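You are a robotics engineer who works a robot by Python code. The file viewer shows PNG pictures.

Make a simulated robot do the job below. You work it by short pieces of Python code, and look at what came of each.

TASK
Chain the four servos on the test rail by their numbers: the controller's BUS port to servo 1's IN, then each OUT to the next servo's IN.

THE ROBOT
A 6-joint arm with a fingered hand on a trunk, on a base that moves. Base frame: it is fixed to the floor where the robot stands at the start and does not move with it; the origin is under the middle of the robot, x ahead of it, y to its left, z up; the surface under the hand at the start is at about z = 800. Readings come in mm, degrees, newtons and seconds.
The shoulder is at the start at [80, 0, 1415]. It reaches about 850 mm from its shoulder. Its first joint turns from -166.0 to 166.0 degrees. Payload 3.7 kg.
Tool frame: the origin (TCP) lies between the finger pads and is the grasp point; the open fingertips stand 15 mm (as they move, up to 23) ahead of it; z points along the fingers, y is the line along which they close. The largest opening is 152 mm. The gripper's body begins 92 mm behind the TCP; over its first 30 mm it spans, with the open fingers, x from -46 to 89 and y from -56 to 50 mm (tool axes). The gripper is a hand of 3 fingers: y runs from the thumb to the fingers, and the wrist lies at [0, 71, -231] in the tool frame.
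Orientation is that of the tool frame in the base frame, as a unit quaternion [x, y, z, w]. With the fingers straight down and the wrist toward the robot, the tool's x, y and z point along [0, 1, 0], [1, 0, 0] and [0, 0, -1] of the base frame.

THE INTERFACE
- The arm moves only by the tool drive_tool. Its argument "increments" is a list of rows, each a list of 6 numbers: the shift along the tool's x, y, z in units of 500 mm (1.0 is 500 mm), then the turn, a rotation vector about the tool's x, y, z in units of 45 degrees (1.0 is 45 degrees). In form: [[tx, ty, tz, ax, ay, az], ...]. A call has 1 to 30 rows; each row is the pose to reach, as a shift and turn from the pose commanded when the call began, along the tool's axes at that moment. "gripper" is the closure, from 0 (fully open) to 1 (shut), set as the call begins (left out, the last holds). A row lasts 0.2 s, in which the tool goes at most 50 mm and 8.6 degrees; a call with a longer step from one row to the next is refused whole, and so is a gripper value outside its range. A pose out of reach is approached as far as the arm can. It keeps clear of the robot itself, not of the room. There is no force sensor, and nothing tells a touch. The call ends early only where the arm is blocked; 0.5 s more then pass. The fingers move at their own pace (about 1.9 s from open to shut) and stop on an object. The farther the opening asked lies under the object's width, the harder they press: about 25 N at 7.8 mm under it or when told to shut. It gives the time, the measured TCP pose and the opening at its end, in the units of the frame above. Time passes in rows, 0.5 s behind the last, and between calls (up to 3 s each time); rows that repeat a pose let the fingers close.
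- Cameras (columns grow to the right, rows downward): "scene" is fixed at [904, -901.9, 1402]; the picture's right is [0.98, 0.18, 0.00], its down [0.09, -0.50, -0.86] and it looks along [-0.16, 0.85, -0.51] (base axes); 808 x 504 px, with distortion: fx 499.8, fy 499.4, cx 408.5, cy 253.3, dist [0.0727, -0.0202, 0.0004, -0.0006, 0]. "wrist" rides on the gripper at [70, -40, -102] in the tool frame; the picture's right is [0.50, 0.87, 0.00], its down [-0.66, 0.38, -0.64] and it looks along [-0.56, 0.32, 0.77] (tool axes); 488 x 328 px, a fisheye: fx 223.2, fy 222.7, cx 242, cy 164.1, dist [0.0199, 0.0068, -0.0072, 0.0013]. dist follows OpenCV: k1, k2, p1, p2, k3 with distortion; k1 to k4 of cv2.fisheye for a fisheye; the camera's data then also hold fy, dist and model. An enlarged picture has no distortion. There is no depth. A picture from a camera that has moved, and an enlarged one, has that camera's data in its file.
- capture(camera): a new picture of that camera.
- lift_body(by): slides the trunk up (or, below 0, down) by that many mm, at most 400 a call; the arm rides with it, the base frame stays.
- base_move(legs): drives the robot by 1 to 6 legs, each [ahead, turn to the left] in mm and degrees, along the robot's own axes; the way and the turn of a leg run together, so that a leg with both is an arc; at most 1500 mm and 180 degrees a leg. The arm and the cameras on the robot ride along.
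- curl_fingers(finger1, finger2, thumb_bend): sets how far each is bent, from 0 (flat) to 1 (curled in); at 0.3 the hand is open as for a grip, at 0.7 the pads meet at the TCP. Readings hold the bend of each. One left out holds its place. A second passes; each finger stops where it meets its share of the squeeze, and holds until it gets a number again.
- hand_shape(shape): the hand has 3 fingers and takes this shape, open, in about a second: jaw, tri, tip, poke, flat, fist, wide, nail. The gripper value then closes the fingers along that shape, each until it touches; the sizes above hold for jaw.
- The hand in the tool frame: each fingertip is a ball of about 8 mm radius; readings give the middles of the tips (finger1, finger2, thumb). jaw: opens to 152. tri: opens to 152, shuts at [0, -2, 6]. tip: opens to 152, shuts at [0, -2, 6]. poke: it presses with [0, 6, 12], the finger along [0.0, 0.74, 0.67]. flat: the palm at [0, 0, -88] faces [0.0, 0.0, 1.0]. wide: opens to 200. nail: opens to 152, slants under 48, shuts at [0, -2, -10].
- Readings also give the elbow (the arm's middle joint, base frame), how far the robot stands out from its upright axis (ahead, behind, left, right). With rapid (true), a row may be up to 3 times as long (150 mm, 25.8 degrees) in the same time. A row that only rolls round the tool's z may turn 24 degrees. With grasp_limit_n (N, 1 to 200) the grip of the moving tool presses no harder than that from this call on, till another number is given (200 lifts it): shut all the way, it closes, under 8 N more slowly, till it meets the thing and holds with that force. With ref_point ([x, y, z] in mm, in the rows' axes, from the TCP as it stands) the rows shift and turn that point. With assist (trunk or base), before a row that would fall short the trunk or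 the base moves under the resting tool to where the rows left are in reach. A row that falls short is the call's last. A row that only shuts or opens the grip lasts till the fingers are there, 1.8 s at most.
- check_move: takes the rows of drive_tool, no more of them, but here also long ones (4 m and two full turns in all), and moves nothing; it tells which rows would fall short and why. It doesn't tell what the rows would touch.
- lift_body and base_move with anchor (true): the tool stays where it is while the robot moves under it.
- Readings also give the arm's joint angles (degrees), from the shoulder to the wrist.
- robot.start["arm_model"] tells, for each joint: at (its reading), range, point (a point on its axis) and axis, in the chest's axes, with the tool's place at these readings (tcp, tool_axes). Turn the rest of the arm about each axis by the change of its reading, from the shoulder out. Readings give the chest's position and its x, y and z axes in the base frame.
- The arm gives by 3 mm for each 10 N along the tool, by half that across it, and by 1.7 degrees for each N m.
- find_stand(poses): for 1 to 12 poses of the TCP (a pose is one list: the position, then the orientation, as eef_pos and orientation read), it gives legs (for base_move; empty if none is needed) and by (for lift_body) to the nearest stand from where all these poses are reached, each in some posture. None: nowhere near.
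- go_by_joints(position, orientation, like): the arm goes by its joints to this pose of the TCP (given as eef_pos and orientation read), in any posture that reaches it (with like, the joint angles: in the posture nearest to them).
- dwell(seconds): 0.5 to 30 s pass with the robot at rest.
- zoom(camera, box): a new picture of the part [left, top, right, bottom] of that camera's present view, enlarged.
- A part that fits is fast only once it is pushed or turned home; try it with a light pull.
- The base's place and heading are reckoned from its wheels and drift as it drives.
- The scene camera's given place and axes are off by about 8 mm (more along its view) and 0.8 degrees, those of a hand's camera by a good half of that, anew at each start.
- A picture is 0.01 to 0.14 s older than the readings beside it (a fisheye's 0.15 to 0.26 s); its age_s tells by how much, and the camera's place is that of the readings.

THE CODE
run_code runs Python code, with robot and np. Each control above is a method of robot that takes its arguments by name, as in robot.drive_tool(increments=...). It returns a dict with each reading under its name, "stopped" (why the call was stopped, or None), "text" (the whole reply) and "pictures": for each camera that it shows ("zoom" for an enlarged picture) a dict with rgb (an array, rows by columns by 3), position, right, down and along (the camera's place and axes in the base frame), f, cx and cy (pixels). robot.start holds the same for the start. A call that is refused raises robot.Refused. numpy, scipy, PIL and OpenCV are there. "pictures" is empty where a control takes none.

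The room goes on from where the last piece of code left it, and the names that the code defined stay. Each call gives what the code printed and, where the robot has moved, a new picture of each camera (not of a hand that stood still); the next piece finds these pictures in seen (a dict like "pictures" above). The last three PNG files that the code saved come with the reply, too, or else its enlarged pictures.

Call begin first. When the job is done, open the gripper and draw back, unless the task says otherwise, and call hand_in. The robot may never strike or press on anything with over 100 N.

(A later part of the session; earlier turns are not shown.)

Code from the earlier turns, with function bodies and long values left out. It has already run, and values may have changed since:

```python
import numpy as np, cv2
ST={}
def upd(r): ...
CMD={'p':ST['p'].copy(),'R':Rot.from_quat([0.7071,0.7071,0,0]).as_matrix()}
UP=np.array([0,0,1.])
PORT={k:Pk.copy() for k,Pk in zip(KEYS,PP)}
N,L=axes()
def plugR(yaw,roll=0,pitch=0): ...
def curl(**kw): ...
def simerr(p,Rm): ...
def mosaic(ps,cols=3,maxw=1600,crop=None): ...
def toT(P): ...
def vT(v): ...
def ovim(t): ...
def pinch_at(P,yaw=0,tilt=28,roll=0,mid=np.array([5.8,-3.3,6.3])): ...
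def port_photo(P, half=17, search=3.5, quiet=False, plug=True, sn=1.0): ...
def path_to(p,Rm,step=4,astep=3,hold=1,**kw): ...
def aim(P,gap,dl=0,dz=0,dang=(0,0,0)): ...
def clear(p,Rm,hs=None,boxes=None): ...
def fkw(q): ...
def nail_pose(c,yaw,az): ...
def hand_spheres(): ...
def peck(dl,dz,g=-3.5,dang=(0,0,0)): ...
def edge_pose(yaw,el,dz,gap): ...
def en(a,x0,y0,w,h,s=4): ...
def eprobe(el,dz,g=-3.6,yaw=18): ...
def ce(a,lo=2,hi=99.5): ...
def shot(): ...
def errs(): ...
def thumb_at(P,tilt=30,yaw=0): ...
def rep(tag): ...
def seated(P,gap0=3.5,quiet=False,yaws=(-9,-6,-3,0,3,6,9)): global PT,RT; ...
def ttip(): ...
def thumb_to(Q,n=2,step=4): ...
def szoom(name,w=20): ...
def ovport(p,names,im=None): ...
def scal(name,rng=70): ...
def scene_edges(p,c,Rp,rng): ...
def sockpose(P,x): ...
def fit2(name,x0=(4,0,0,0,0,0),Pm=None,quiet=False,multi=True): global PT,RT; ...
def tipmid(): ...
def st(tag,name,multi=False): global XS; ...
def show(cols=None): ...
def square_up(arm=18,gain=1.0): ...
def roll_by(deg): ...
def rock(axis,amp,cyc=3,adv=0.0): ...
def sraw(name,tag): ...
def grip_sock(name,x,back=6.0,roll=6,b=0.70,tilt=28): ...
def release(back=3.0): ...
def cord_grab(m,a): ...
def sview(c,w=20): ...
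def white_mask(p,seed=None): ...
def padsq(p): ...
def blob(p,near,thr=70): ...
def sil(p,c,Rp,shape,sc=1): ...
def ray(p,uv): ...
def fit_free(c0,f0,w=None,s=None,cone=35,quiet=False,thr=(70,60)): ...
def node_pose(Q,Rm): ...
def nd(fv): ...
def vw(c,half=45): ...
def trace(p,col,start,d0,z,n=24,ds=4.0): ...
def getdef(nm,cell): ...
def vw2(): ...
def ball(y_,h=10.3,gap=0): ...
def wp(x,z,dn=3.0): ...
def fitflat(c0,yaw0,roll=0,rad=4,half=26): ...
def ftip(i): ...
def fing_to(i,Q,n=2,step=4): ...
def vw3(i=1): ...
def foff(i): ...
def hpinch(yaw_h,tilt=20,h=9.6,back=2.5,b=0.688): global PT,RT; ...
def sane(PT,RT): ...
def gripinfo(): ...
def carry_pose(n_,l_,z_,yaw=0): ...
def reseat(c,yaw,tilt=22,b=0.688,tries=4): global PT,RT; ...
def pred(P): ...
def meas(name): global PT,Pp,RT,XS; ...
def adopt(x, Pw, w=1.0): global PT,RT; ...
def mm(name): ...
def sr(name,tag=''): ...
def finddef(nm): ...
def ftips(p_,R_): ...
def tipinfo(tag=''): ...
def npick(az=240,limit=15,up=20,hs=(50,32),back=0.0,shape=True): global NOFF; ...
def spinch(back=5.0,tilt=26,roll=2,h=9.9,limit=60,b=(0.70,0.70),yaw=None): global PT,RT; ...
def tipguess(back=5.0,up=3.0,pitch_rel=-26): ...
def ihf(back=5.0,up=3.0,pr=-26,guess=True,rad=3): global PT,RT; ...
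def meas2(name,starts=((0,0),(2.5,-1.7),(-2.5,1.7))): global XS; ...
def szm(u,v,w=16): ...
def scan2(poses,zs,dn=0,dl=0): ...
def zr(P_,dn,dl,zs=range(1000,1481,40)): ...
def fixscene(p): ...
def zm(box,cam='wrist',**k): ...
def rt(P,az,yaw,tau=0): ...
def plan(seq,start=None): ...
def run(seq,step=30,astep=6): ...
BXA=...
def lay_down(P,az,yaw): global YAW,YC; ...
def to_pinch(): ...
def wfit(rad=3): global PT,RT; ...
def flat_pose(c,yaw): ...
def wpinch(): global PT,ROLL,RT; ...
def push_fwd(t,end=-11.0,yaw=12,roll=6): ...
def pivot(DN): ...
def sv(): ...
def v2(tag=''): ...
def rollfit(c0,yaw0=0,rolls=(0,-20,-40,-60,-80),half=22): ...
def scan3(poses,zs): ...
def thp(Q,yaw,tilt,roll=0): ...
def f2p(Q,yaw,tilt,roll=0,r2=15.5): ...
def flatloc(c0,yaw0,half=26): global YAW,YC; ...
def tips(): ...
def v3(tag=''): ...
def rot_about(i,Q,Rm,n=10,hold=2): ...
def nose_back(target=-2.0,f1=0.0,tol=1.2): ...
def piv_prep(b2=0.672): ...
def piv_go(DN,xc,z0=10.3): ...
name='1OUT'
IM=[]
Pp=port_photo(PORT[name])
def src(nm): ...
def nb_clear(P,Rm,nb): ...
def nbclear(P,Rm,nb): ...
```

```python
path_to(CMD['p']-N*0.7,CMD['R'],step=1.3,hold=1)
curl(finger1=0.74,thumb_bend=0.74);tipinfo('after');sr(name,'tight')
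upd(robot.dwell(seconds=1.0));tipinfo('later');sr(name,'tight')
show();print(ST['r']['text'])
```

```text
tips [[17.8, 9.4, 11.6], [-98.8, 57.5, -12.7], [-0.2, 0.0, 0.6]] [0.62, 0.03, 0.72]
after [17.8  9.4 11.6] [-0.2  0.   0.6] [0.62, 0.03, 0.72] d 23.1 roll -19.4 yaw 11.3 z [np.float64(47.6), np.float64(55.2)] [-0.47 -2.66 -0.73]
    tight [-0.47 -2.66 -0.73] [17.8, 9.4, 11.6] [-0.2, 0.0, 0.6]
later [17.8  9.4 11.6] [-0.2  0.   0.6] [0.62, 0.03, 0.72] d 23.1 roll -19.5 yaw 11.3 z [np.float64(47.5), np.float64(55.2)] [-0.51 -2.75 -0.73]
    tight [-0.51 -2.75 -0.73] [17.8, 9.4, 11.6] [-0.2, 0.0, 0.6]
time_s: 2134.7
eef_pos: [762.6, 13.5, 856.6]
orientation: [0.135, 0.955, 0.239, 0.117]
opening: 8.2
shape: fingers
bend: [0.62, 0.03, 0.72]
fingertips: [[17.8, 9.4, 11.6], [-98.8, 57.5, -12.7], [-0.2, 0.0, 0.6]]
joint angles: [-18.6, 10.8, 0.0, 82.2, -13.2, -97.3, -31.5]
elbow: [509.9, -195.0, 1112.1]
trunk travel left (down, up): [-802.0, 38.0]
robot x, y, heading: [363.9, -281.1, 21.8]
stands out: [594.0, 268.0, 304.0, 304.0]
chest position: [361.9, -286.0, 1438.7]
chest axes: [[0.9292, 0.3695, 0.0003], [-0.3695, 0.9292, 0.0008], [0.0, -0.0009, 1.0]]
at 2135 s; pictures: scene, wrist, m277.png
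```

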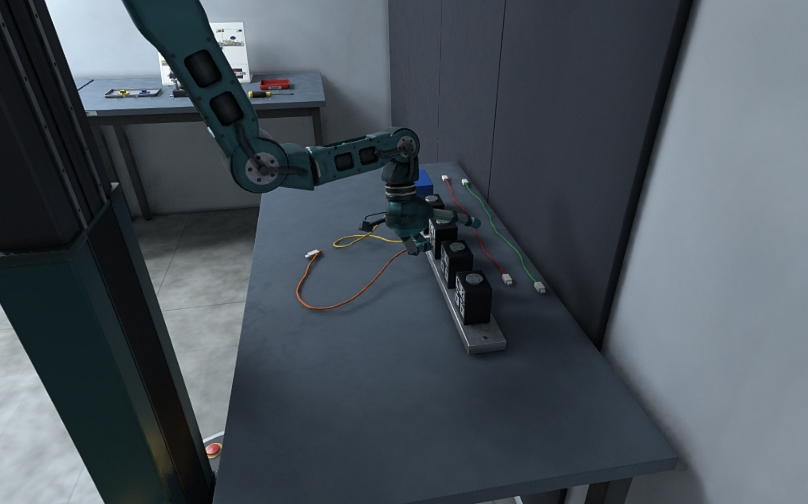

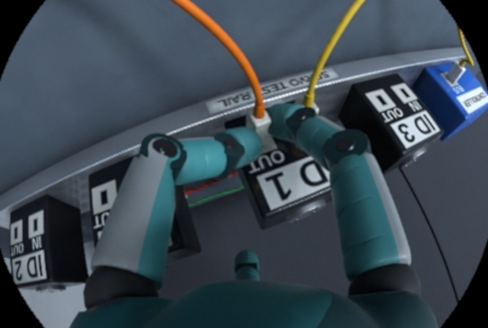

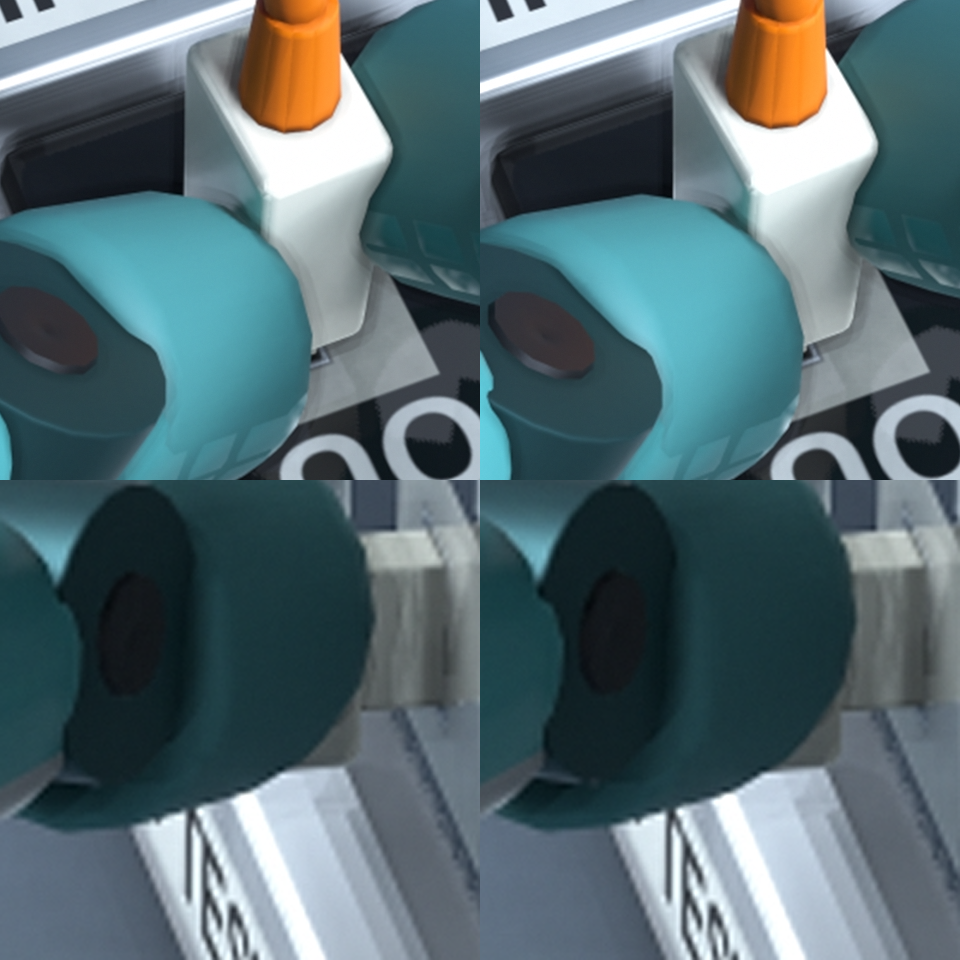

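```python
curl(thumb_bend=0.705);upd(robot.dwell(seconds=0.5));tipinfo('after');sr(name,'back')
XS=np.array([3,0,0,0,0,-2.]);st('m',name,True)
show()
```

```text
tips [[17.8, 9.4, 11.6], [-98.8, 57.5, -12.7], [0.0, -4.5, 4.1]] [0.62, 0.03, 0.72]
after [17.6 11.5 11.6] [-0.5 -6.7  4. ] [0.61, 0.03, 0.69] d 26.8 roll -1.0 yaw 3.2 z [np.float64(48.8), np.float64(49.3)] [ 1.67  0.58 -0.53]
    back [ 1.67  0.58 -0.53] [17.6, 11.5, 11.6] [-0.5, -6.7, 4.0]
1OUT depth 2.4  l 0.3 z 0.4  yaw -5.7 pitch 10.4 roll -1.6 score 61 [78, 11] port [-0.4 -0.8 -0.3]
    m [ 1.67  0.58 -0.53] [17.6, 11.5, 11.6] [-0.5, -6.7, 4.0]
at 2137 s; pictures: scene, wrist, m278.png
```

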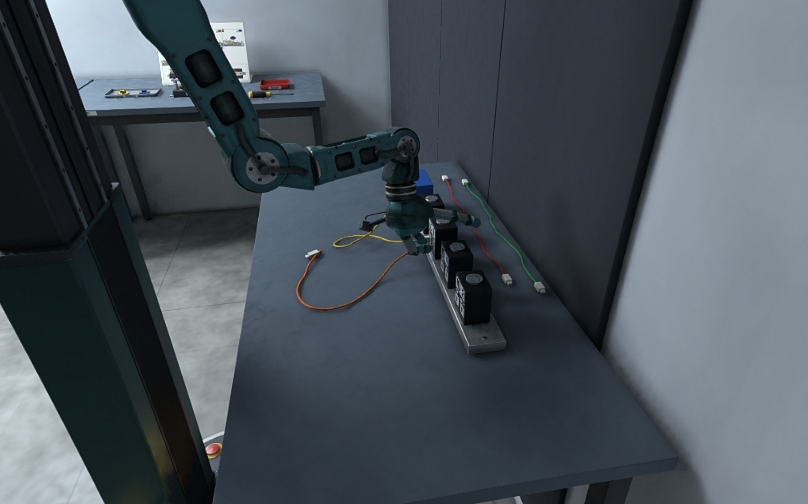

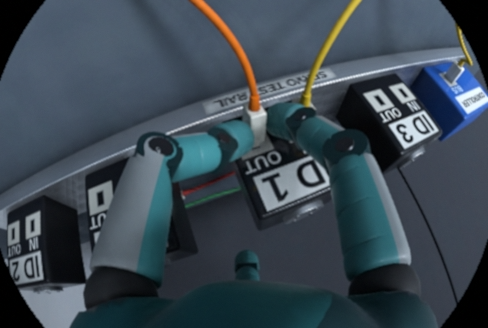

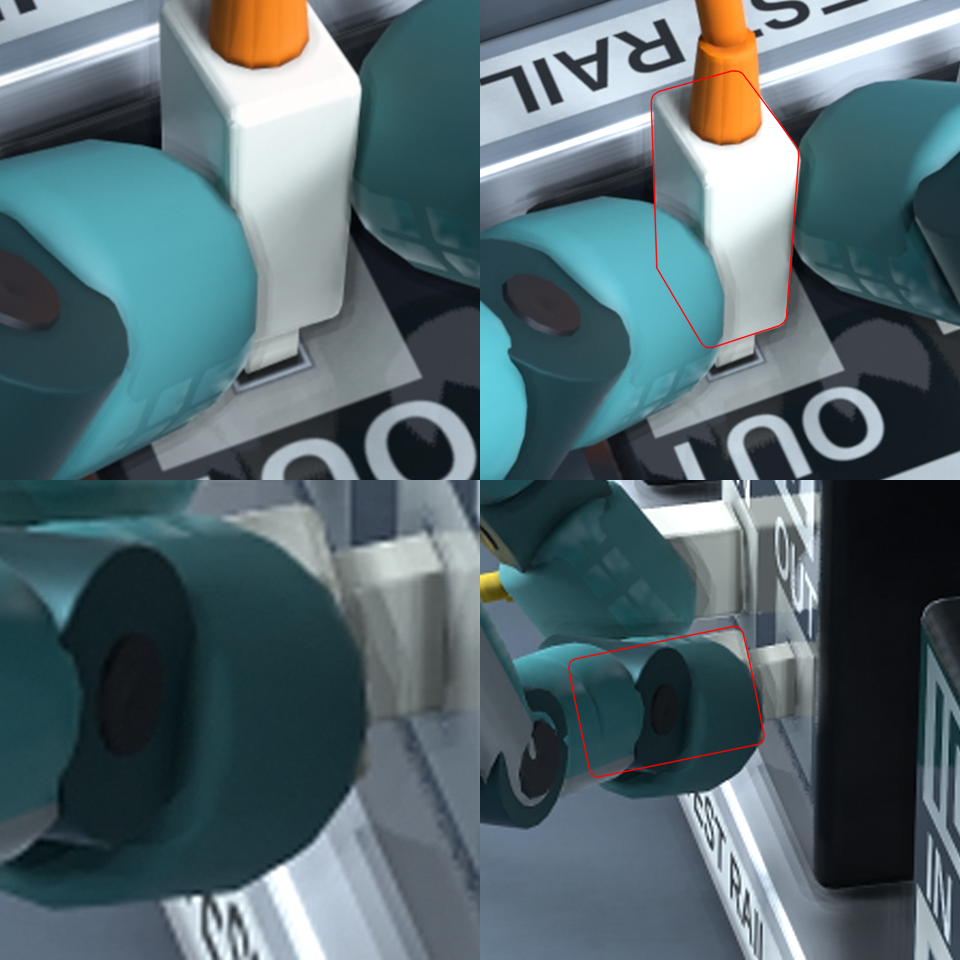

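```python
c,Rp=sockpose(Pp,XS);G=c-Rp[:,0]*7.0
print('tips in plug frame',[np.round((ftip(i)-c)@Rp,1) for i in (0,2)])
curl(thumb_bend=0.64)
P_,R_=pinch_at(G-L*2.2+UP*0.5,-2,30,4)
print('move',vT(P_-CMD['p']),'f1 then',np.round((P_+R_@np.array(ST['r']['fingertips'][0])-c)@Rp,1),'thumb',np.round((P_+R_@np.array(ST['r']['fingertips'][2])-c)@Rp,1),nbclear(P_,R_,'1IN'))
path_to(P_,R_,step=2.5,astep=2,hold=2)
st('moved',name,True);c,Rp=sockpose(Pp,XS)
print('tips in plug frame',[np.round((ftip(i)-c)@Rp,1) for i in (0,2)])
show()
```

```text
tips in plug frame [array([ -1.8,   7.4, -14.2]), array([ 2.3,  6.4, 12.2])]
tips [[18.2, 9.6, 10.9], [-98.8, 57.5, -12.7], [0.4, -19.8, 5.4]] [0.62, 0.03, 0.63]
move [-3.67  6.47 -6.22] f1 then [-10.1  -3.5 -15.5] thumb [-9.5 -1.8 19.2] 0.6809039262654153
1OUT depth 1.4  l 0.2 z 0.6  yaw -4.3 pitch 12.7 roll 0.9 score 167 [160, 22] port [ 1.3 -1.4 -1.1]
    moved [-0.82  0.83 -0.01] [16.2, 9.3, 10.2] [0.4, -19.8, 5.4]
tips in plug frame [array([ -8.4,  -2.1, -15.6]), array([-9.8,  0.3, 17.8])]
at 2140 s; pictures: scene, wrist, m279.png
```

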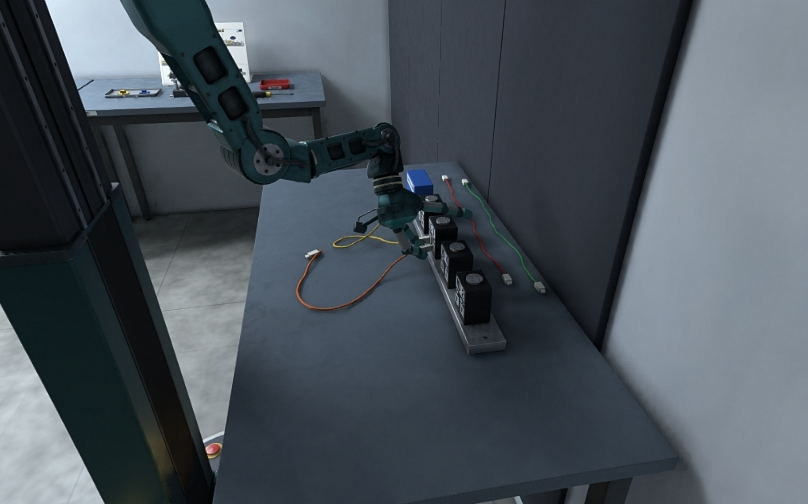

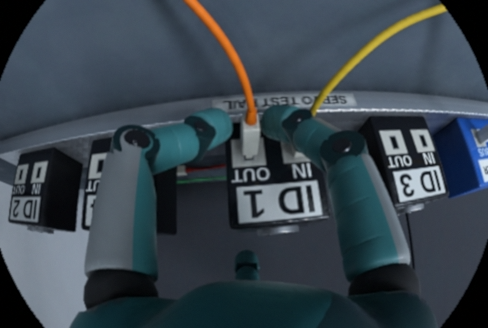

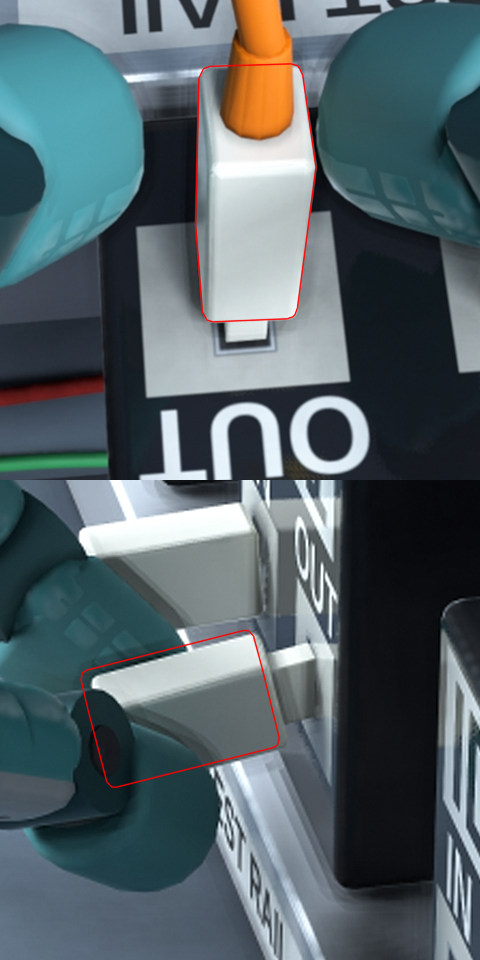

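```python
path_to(CMD['p']+N*1.3+UP*1.3,CMD['R'],step=2,hold=1)
upd(robot.drive_tool(increments=[[0]*6],grasp_limit_n=60))
curl(finger1=0.70,thumb_bend=0.70);tipinfo('closed');sr(name,'closed')
st('closed',name,True);c,Rp=sockpose(Pp,XS)
print('tips in plug frame',[np.round((ftip(i)-c)@Rp,1) for i in (0,2)])
show()
```

```text
tips [[14.2, 8.2, 9.5], [-98.8, 57.5, -12.7], [0.2, -7.9, 6.2]] [0.65, 0.03, 0.7]
closed [14.2  8.2  9.5] [ 0.2 -7.9  6.2] [0.65, 0.03, 0.7] d 21.6 roll -9.3 yaw 2.9 z [np.float64(40.4), np.float64(43.9)] [ 0.97 -0.6   0.29]
    closed [ 0.97 -0.6   0.29] [14.2, 8.2, 9.5] [0.2, -7.9, 6.2]
1OUT depth 2.5  l 0.2 z 0.1  yaw -3.2 pitch 12.5 roll -3.2 score 64 [48, 27] port [ 1.  -0.  -0.2]
    closed [ 0.97 -0.6   0.29] [14.2, 8.2, 9.5] [0.2, -7.9, 6.2]
tips in plug frame [array([ -4.6,   0.9, -12.8]), array([-1.7,  2.7,  8.5])]
at 2142 s; pictures: scene, wrist, m280.png
```

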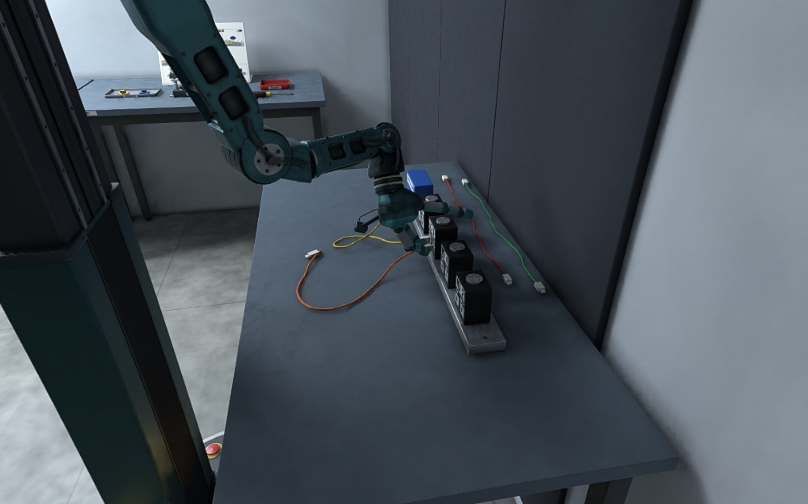

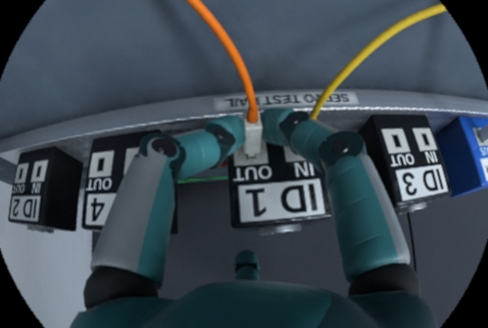

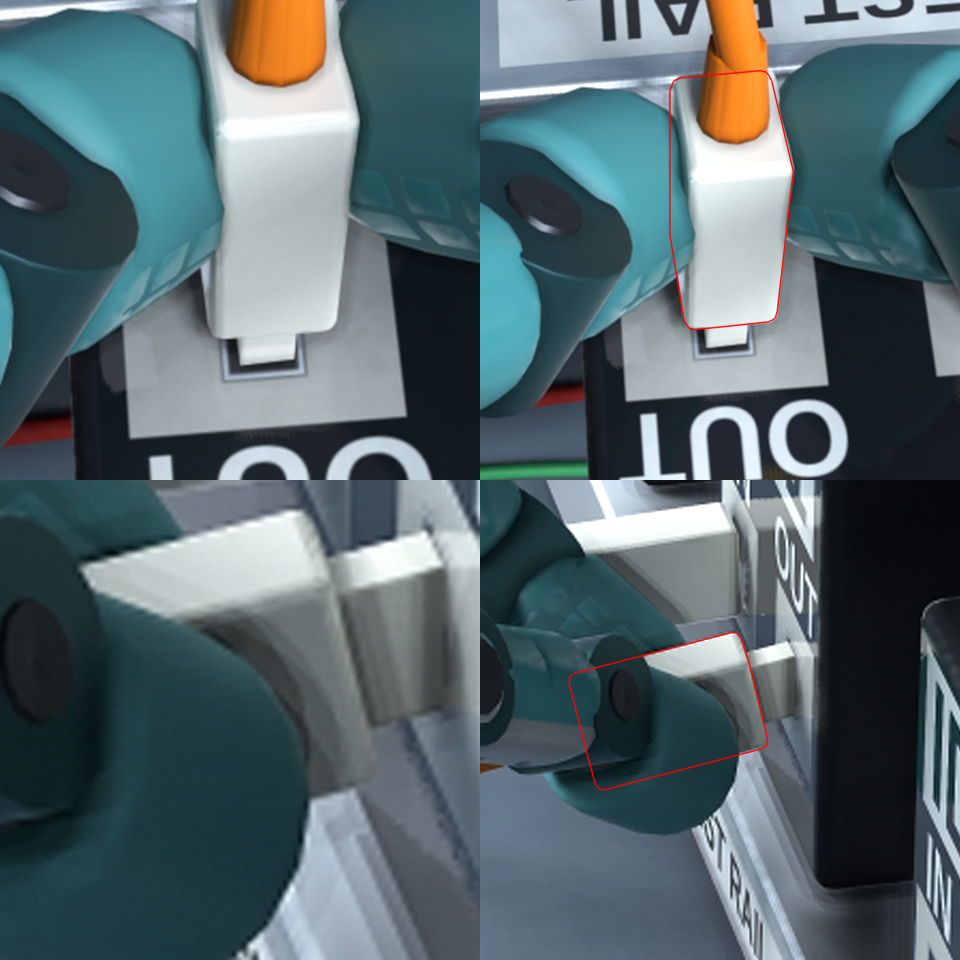

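```python
path_to(CMD['p']+UP*3.6-L*0.6-N*0.3,CMD['R'],step=1.2,hold=2)
XS=np.array([2.5,0,0,0,2,-2.]);st('level',name,True);c,Rp=sockpose(Pp,XS)
print('tips in plug frame',[np.round((ftip(i)-c)@Rp,1) for i in (0,2)]);sr(name,'level');tipinfo()
show()
```

```text
1OUT depth 2.8  l 0.2 z 0.2  yaw -3.6 pitch 6.1 roll -3.9 score 55 [45, 21] port [0.7 0.1 0.4]
    level [ 0.84  0.82 -1.21] [14.2, 8.2, 9.5] [0.2, -7.9, 6.2]
tips in plug frame [array([ -5.3,   0.7, -13.4]), array([-2.5,  2.4,  7.9])]
    level [ 0.84  0.82 -1.21] [14.2, 8.2, 9.5] [0.2, -7.9, 6.2]
 [14.2  8.2  9.5] [ 0.2 -7.9  6.2] [0.65, 0.03, 0.7] d 21.6 roll -9.3 yaw 2.8 z [np.float64(42.6), np.float64(46.0)] [ 0.84  0.82 -1.21]
at 2143 s; pictures: scene, wrist, m281.png
```

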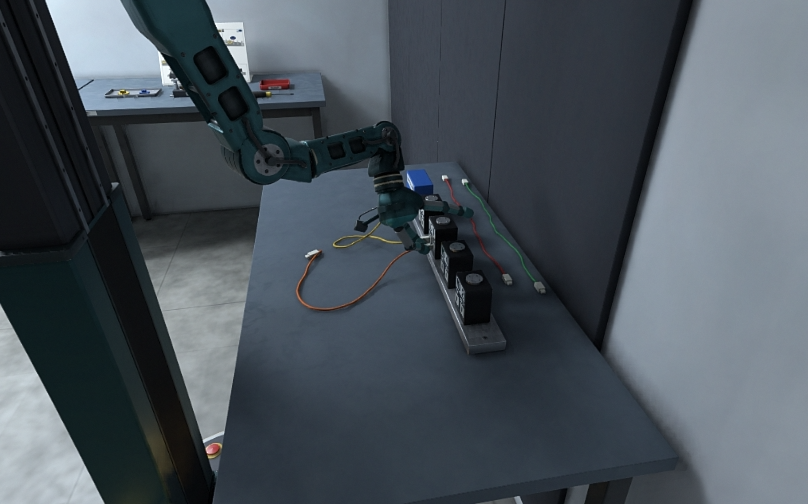

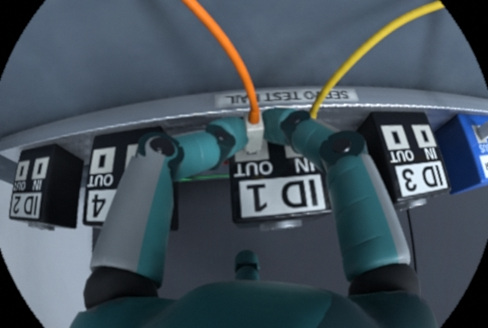

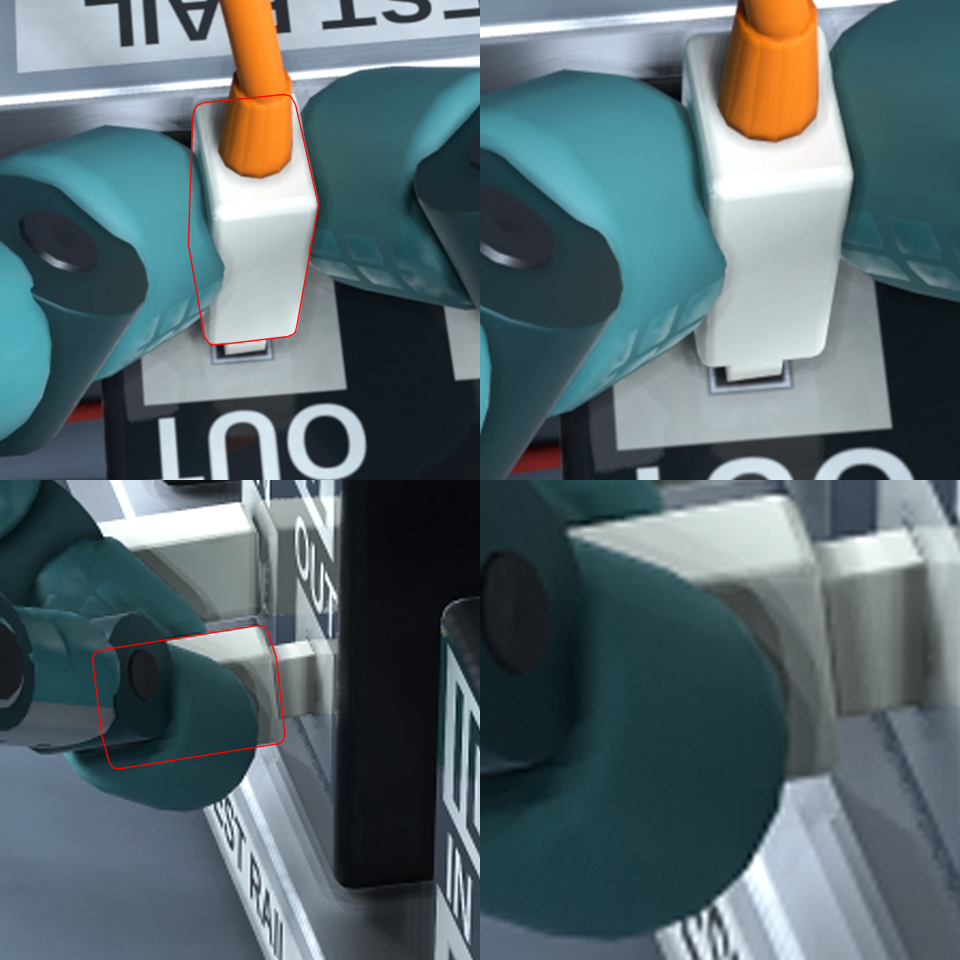

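```python
path_to(CMD['p']+UP*0.9-L*1.3+N*1.8,CMD['R'],step=1.2,hold=1);sr(name,'pre')
rock(L,2.2,3,0.8);sr(name,'rockL')
rock(UP,2.2,3,0.6);sr(name,'rockU');tipinfo()
show()
```

```text
pre [-0.49 -0.22 -0.61] [14.9, 7.2, 9.8] [-0.4, -6.8, 6.2]
    rockL [-1.67 -1.47 -0.31] [15.1, 9.0, 9.9] [-0.1, -6.8, 5.0]
    rockU [-2.34 -1.65 -0.51] [15.6, 8.7, 10.0] [0.4, -4.1, 3.6]
 [15.6  8.7 10. ] [ 0.4 -4.1  3.6] [0.63, 0.03, 0.72] d 20.9 roll -21.5 yaw 5.9 z [np.float64(43.3), np.float64(51.0)] [-2.34 -1.65 -0.51]
at 2153 s; pictures: scene, wrist, m282.png
```

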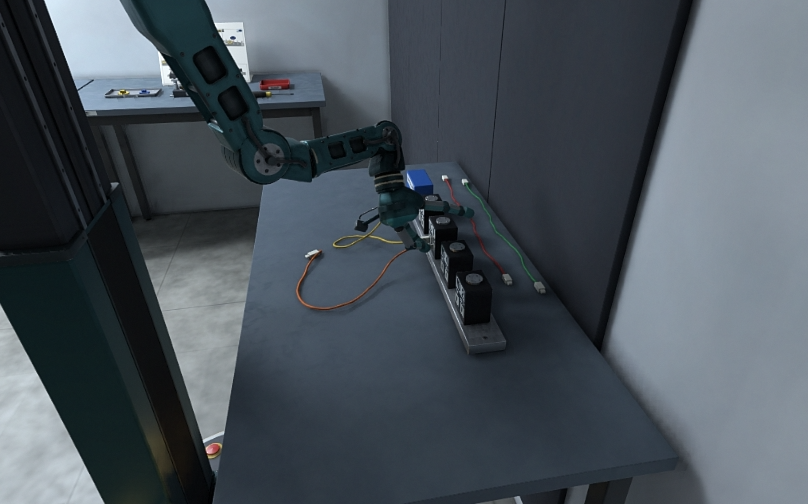

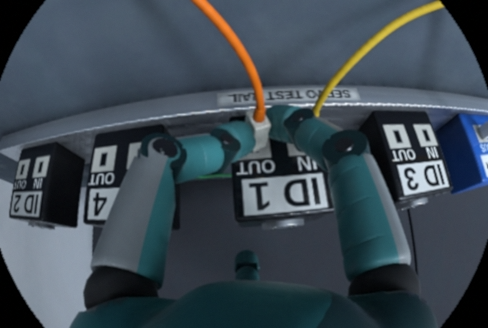

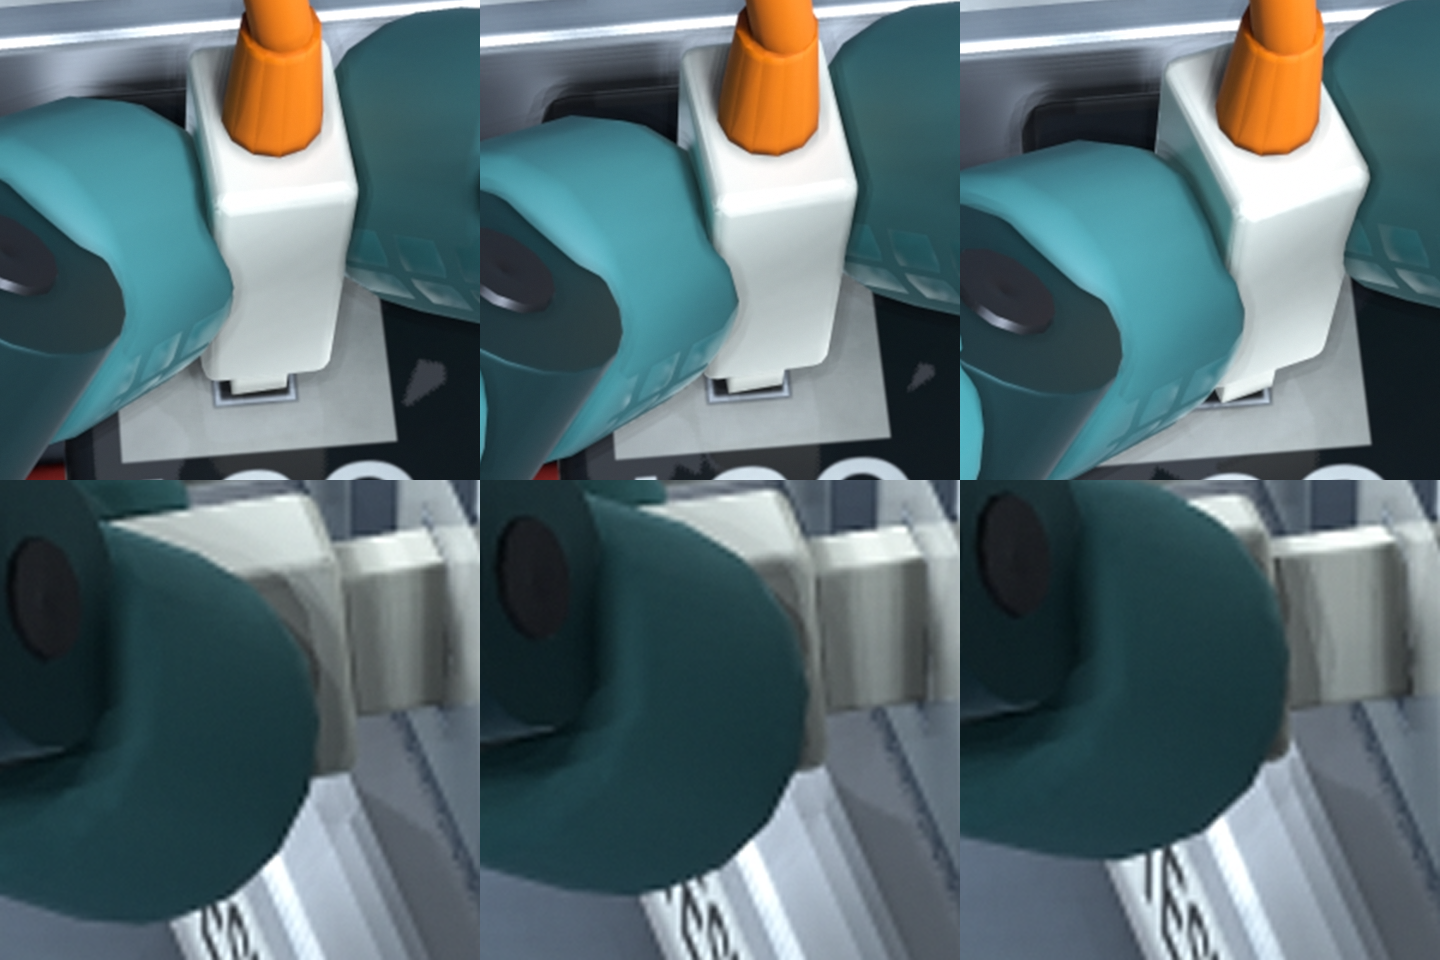

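```python
path_to(CMD['p']-N*7-L*1.5,CMD['R'],step=2,hold=2);upd(robot.dwell(seconds=0.8));tipinfo();sr(name,'out')
t=ihf(back=1.0,up=2.0,pr=-26);IM.append([ovim(t)[4:484,4:484],szoom(name)['rgb'][14:494,160:640]]);show()
```

```text
[17.2 10.1 10.6] [ 0.4 -0.9  4.1] [0.62, 0.03, 0.74] d 21.1 roll -25.2 yaw 11.9 z [np.float64(42.7), np.float64(51.7)] [-0.08  0.64 -0.31]
    out [-0.08  0.64 -0.31] [17.2, 10.1, 10.6] [0.4, -0.9, 4.1]
plug [ 701.22 -255.51  846.43] [ 9.43 70.21  3.05] score 38 [7.47 2.84 9.31]
tips in plug frame (along, up) [[-1.3, 1.4], [-0.0, 3.4]] [17.2 10.1 10.6] [ 0.4 -0.9  4.1]
at 2155 s; pictures: scene, wrist, m283.png
```

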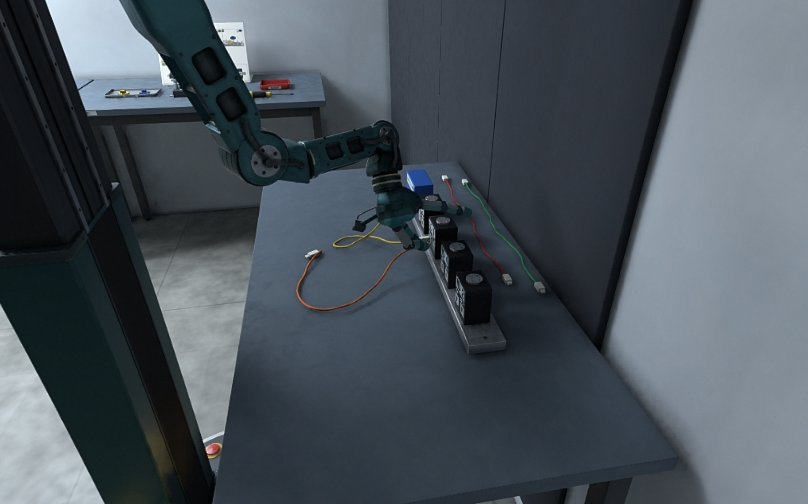

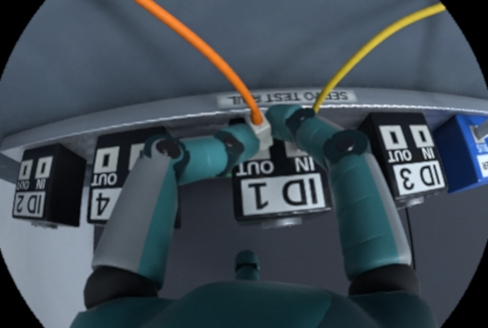

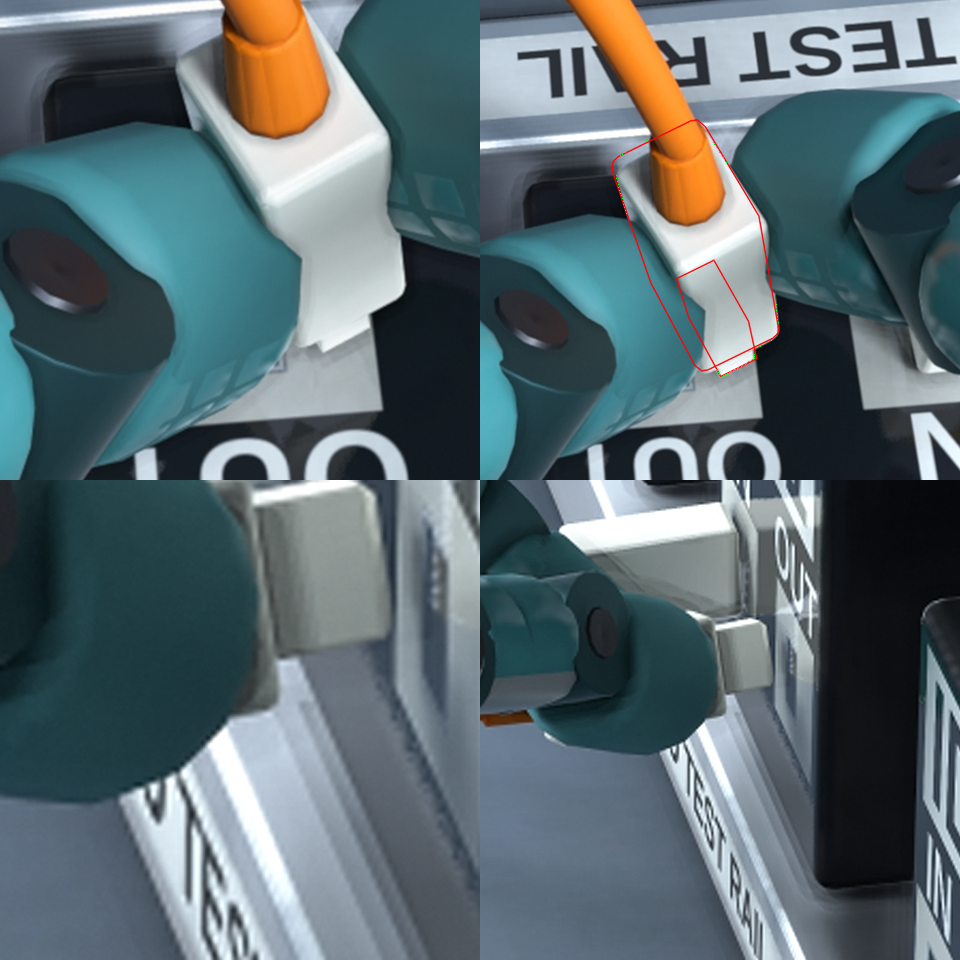

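```python
path_to(CMD['p']-N*10,CMD['R'],step=3,hold=2)
for k in range(2):
    upd(robot.dwell(seconds=1.5));tipinfo()
t=ihf(back=1.0,up=2.0,pr=-26)
for g in (16,3,-4,-8):
    P_,R_=aim(Pp,g);print(g,simerr(P_,R_),'clear',round(clear(P_,R_,None,BXA),1),'nb',round(nbclear(P_,R_,'1IN'),1),'f2',np.round(toT(P_+R_@np.array(ST['r']['fingertips'][1]))))
mosaic([ovim(t),szoom(name)['rgb']],cols=2)
```

```text
[17.2 10.1 10.6] [ 0.4 -0.9  4.1] [0.62, 0.03, 0.74] d 21.1 roll -25.2 yaw 11.9 z [np.float64(43.3), np.float64(52.3)] [1.17 0.54 0.29]
 [17.2 10.1 10.6] [ 0.4 -0.9  4.1] [0.62, 0.03, 0.74] d 21.1 roll -25.2 yaw 11.9 z [np.float64(43.3), np.float64(52.3)] [1.14 0.45 0.29]
plug [ 691.42 -254.83  844.25] [17.2  69.35  2.54] score 31 [ 9.81  2.26 11.24]
tips in plug frame (along, up) [[1.1, 3.7], [-0.2, 5.5]] [17.2 10.1 10.6] [ 0.4 -0.9  4.1]
16 (4.5466893269559663e-13, array([ -19.49,    8.58,    0.  ,   85.27,   -7.63, -102.95,  -14.49])) clear -9.7 nb 12.6 f2 [ 777. -326.  903.]
3 (3.6669393128829393e-13, array([ -18.79,   10.75,    0.  ,   82.34,   -7.71, -102.11,  -15.1 ])) clear -2.2 nb 6.3 f2 [ 790. -326.  903.]
-4 (3.786254177044119e-13, array([ -18.44,   11.94,    0.  ,   80.7 ,   -7.76, -101.61,  -15.39])) clear -2.2 nb 5.8 f2 [ 797. -326.  903.]
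-8 (4.634608558637808e-13, array([ -18.24,   12.63,    0.  ,   79.73,   -7.78, -101.3 ,  -15.56])) clear -2.1 nb 5.8 f2 [ 801. -326.  903.]
at 2159 s; pictures: scene, wrist, m284.png
```

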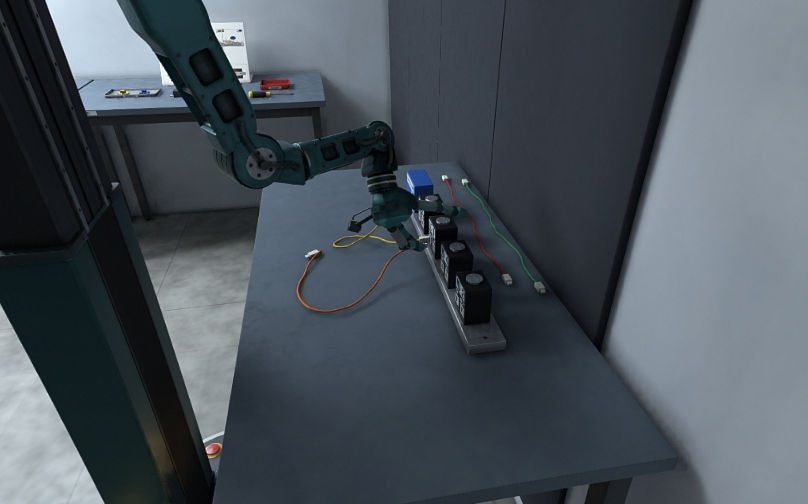

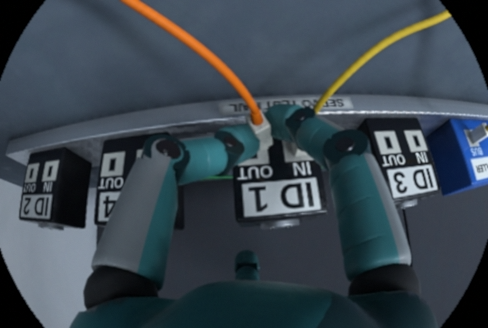

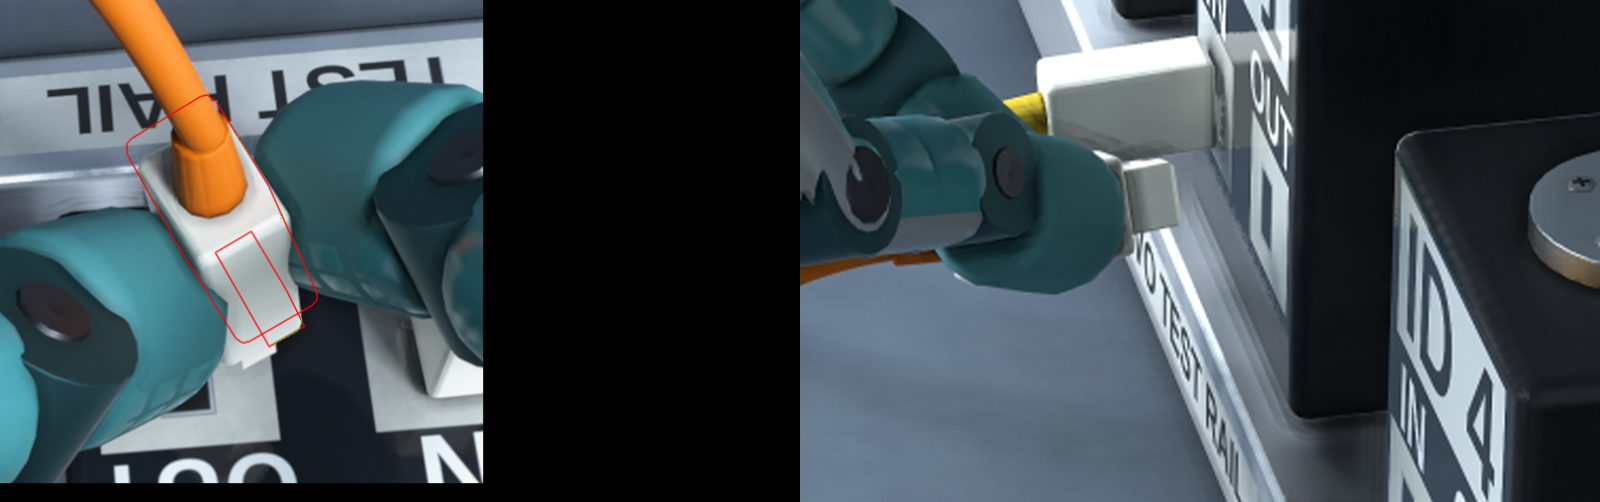

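```python
PT=np.array([7.47,2.84,9.31]);RT=ST['R'].T@plugR(9.43,70.2,3.05)
t=ihf(guess=False,rad=2)
print(BXA)
def f2clear(P_,R_):
    X,r=hand_spheres();Y=[X[i]+(X[i+1]-X[i])*u for i in(4,5,6) for u in np.linspace(0,1,5)];return clear(P_,R_,(np.array(Y),np.full(len(Y),10.)),BXA)
for da in ((0,0,0),(3,-3,2),(4,-4,4)):
  for g in (16,3,-4,-8):
    P_,R_=aim(Pp,g,dang=da);print(da,g,'clear',round(clear(P_,R_,None,BXA),1),'f2c',round(f2clear(P_,R_),1),'nb',round(nbclear(P_,R_,'1IN'),1),'f2',np.round(toT(P_+R_@np.array(ST['r']['fingertips'][1]))))
mosaic([ovim(t)],cols=1)
```

```text
plug [ 692.2  -255.15  846.49] [ 8.62 68.59  1.58] score 56 [8.16 3.04 9.68]
tips in plug frame (along, up) [[-1.3, 2.0], [0.1, 3.4]] [17.2 10.1 10.6] [ 0.4 -0.9  4.1]
[((718, -558, 0), (785, 104, 820)), ((724, -510, 0), (778, -92, 903)), ((724, -40, 0), (778, 66, 897)), ((958, -2000, 0), (1200, 2000, 3000))]
(0, 0, 0) 16 clear -6.0 f2c -6.0 nb 14.3 f2 [ 780. -313.  906.]
(0, 0, 0) 3 clear -0.5 f2c -2.0 nb 6.7 f2 [ 793. -313.  906.]
(0, 0, 0) -4 clear -0.5 f2c 0.2 nb 4.8 f2 [ 800. -313.  906.]
(0, 0, 0) -8 clear 0.1 f2c 1.1 nb 4.7 f2 [ 804. -313.  906.]
(3, -3, 2) 16 clear -1.0 f2c -1.0 nb 15.5 f2 [ 780. -307.  912.]
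(3, -3, 2) 3 clear 3.8 f2c 2.4 nb 7.6 f2 [ 793. -307.  912.]
(3, -3, 2) -4 clear 3.8 f2c 4.3 nb 5.0 f2 [ 800. -307.  912.]
(3, -3, 2) -8 clear 0.5 f2c 5.3 nb 4.2 f2 [ 804. -307.  912.]
(4, -4, 4) 16 clear 1.9 f2c 1.9 nb 16.0 f2 [ 779. -304.  915.]
(4, -4, 4) 3 clear 6.3 f2c 4.8 nb 8.0 f2 [ 792. -304.  915.]
(4, -4, 4) -4 clear 4.4 f2c 6.3 nb 4.9 f2 [ 799. -304.  915.]
(4, -4, 4) -8 clear 0.4 f2c 7.4 nb 3.9 f2 [ 803. -304.  915.]
at 2159 s; pictures: m285.png
```

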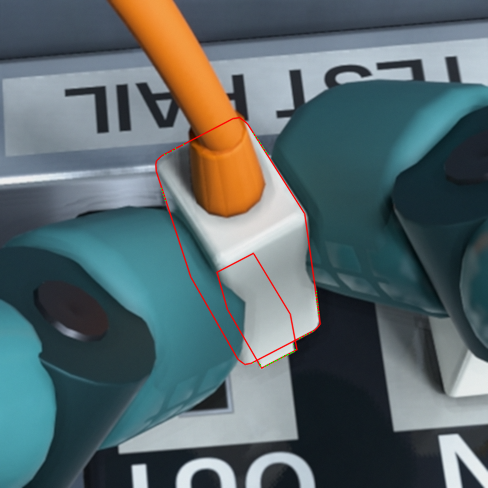

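```python
DA=(1.5,-1,1.5)
path_to(*aim(Pp,12,dang=DA),step=3,astep=2.5,hold=2);upd(robot.dwell(seconds=0.6));tipinfo()
Pp=port_photo(PORT[name])
x,Pw=meas2(name);adopt(x,Pw,0.7)
path_to(*aim(Pp,5,dang=DA),step=3,astep=2.5,hold=2);upd(robot.dwell(seconds=0.6));tipinfo()
x,Pw=meas2(name);adopt(x,Pw,0.7)
show()
```

```text
[17.2 10.1 10.6] [-0.3 -0.5  1.1] [0.62, 0.03, 0.74] d 22.6 roll -12.1 yaw 2.5 z [np.float64(45.8), np.float64(50.6)] [ 1.09  1.06 -0.2 ]
port offset [-0.48 -0.94 -0.26] corr 0.89 43 med px 0.13
1OUT depth -9.9  l -0.8 z 0.8  yaw 0.5 pitch 2.4 roll -1.1 score 48 [51, 10] port [-0.5 -0.9 -0.3]
    pred [-11.2  -0.5  -0.    1.5   1.5  -1. ] [ 1.09  1.06 -0.2 ]
 [17.2 10.1 10.6] [-0.3 -0.5  1.1] [0.62, 0.03, 0.74] d 22.6 roll -11.8 yaw 3.1 z [np.float64(45.3), np.float64(50.0)] [ 1.16  1.27 -0.82]
1OUT depth -4.3  l 1.7 z -0.3  yaw 5.5 pitch 1.5 roll -0.4 score 38 [38, 20] port [-0.5 -1.8  0.3]
    pred [-5.  -0.   0.   1.5  1.5 -1. ] [ 1.16  1.27 -0.82]
at 2164 s; pictures: scene, wrist, m286.png
```

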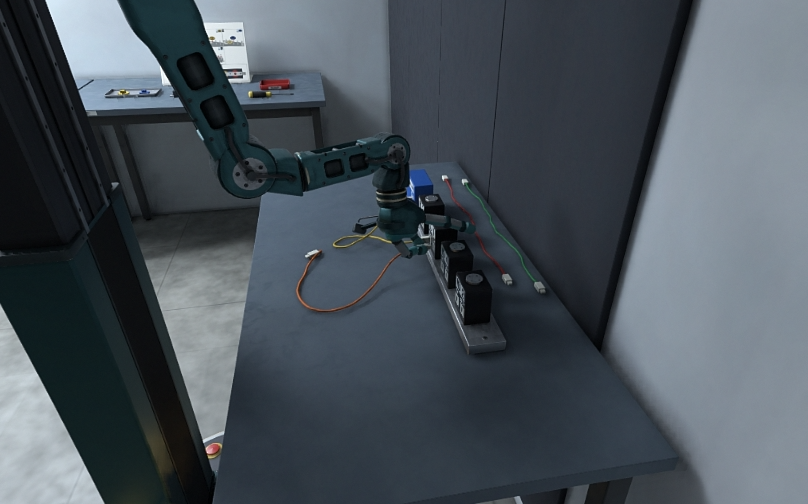

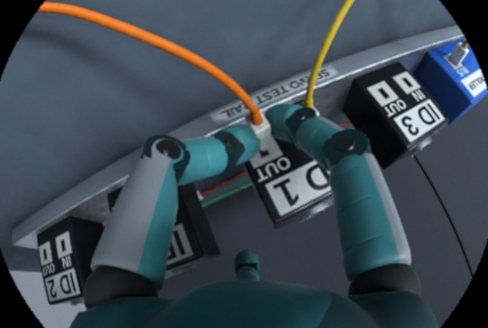

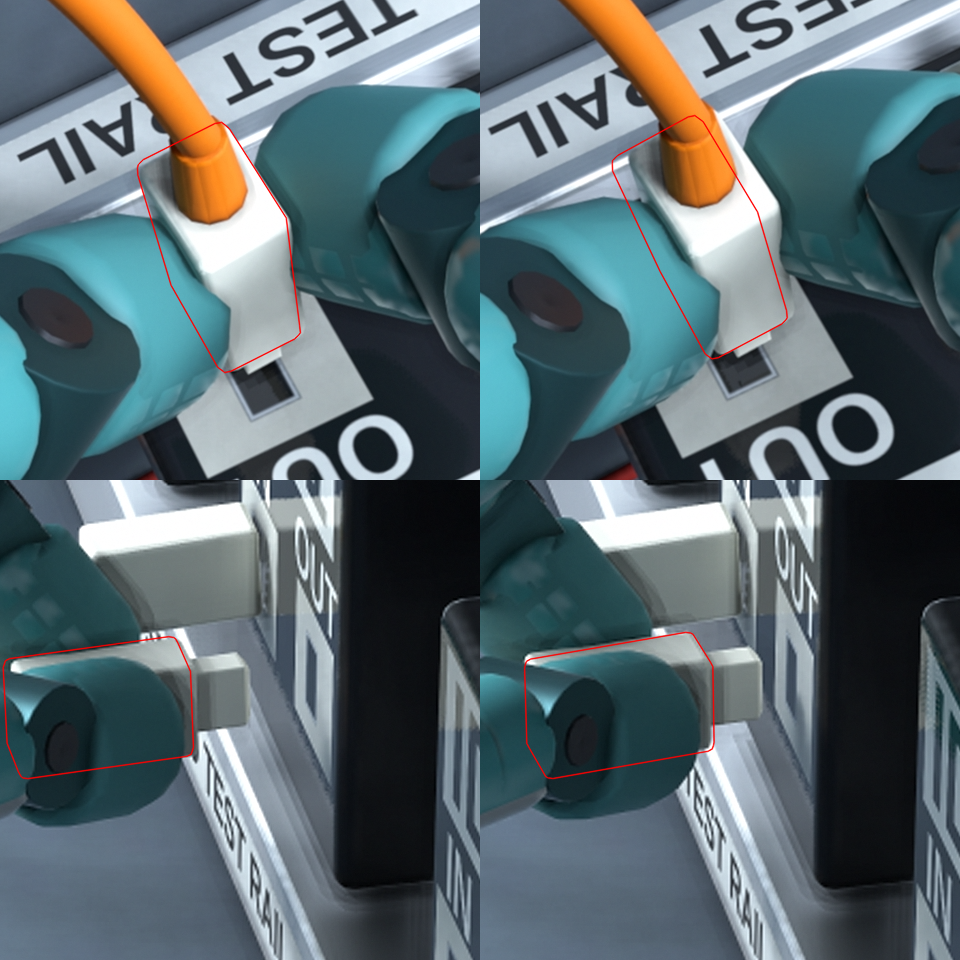

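```python
x,Pw,ims=fit3(name,np.array([-4.0,1.3,0,0,1.5,-1]),Pm=Pp);IM.append(ims);adopt(x,Pw,1.0)
path_to(*aim(Pp,2.0,dang=(0.5,-1,1.5)),step=3,astep=2.5,hold=2);upd(robot.dwell(seconds=0.6));tipinfo()
x,Pw=meas2(name);sr(name)
show()
```

```text
1OUT depth -4.4  l 0.7 z -0.3  yaw 0.7 pitch 1.5 roll -1.7 score 41 [35, 12] port [-0.1 -1.7  0.2]
 [17.2 10.1 10.6] [-0.3 -0.5  1.1] [0.62, 0.03, 0.74] d 22.6 roll -11.4 yaw 3.4 z [np.float64(44.6), np.float64(49.1)] [ 0.96  0.13 -1.97]
1OUT depth -1.7  l -0.0 z 0.3  yaw 1.2 pitch 4.0 roll 0.3 score 51 [39, 20] port [-0.5 -1.4  0.4]
    pred [-2.   0.   0.   0.5  1.5 -1. ] [ 0.96  0.13 -1.97]
     [ 0.96  0.13 -1.97] [17.2, 10.1, 10.6] [-0.3, -0.5, 1.1]
at 2165 s; pictures: scene, wrist, m287.png
```

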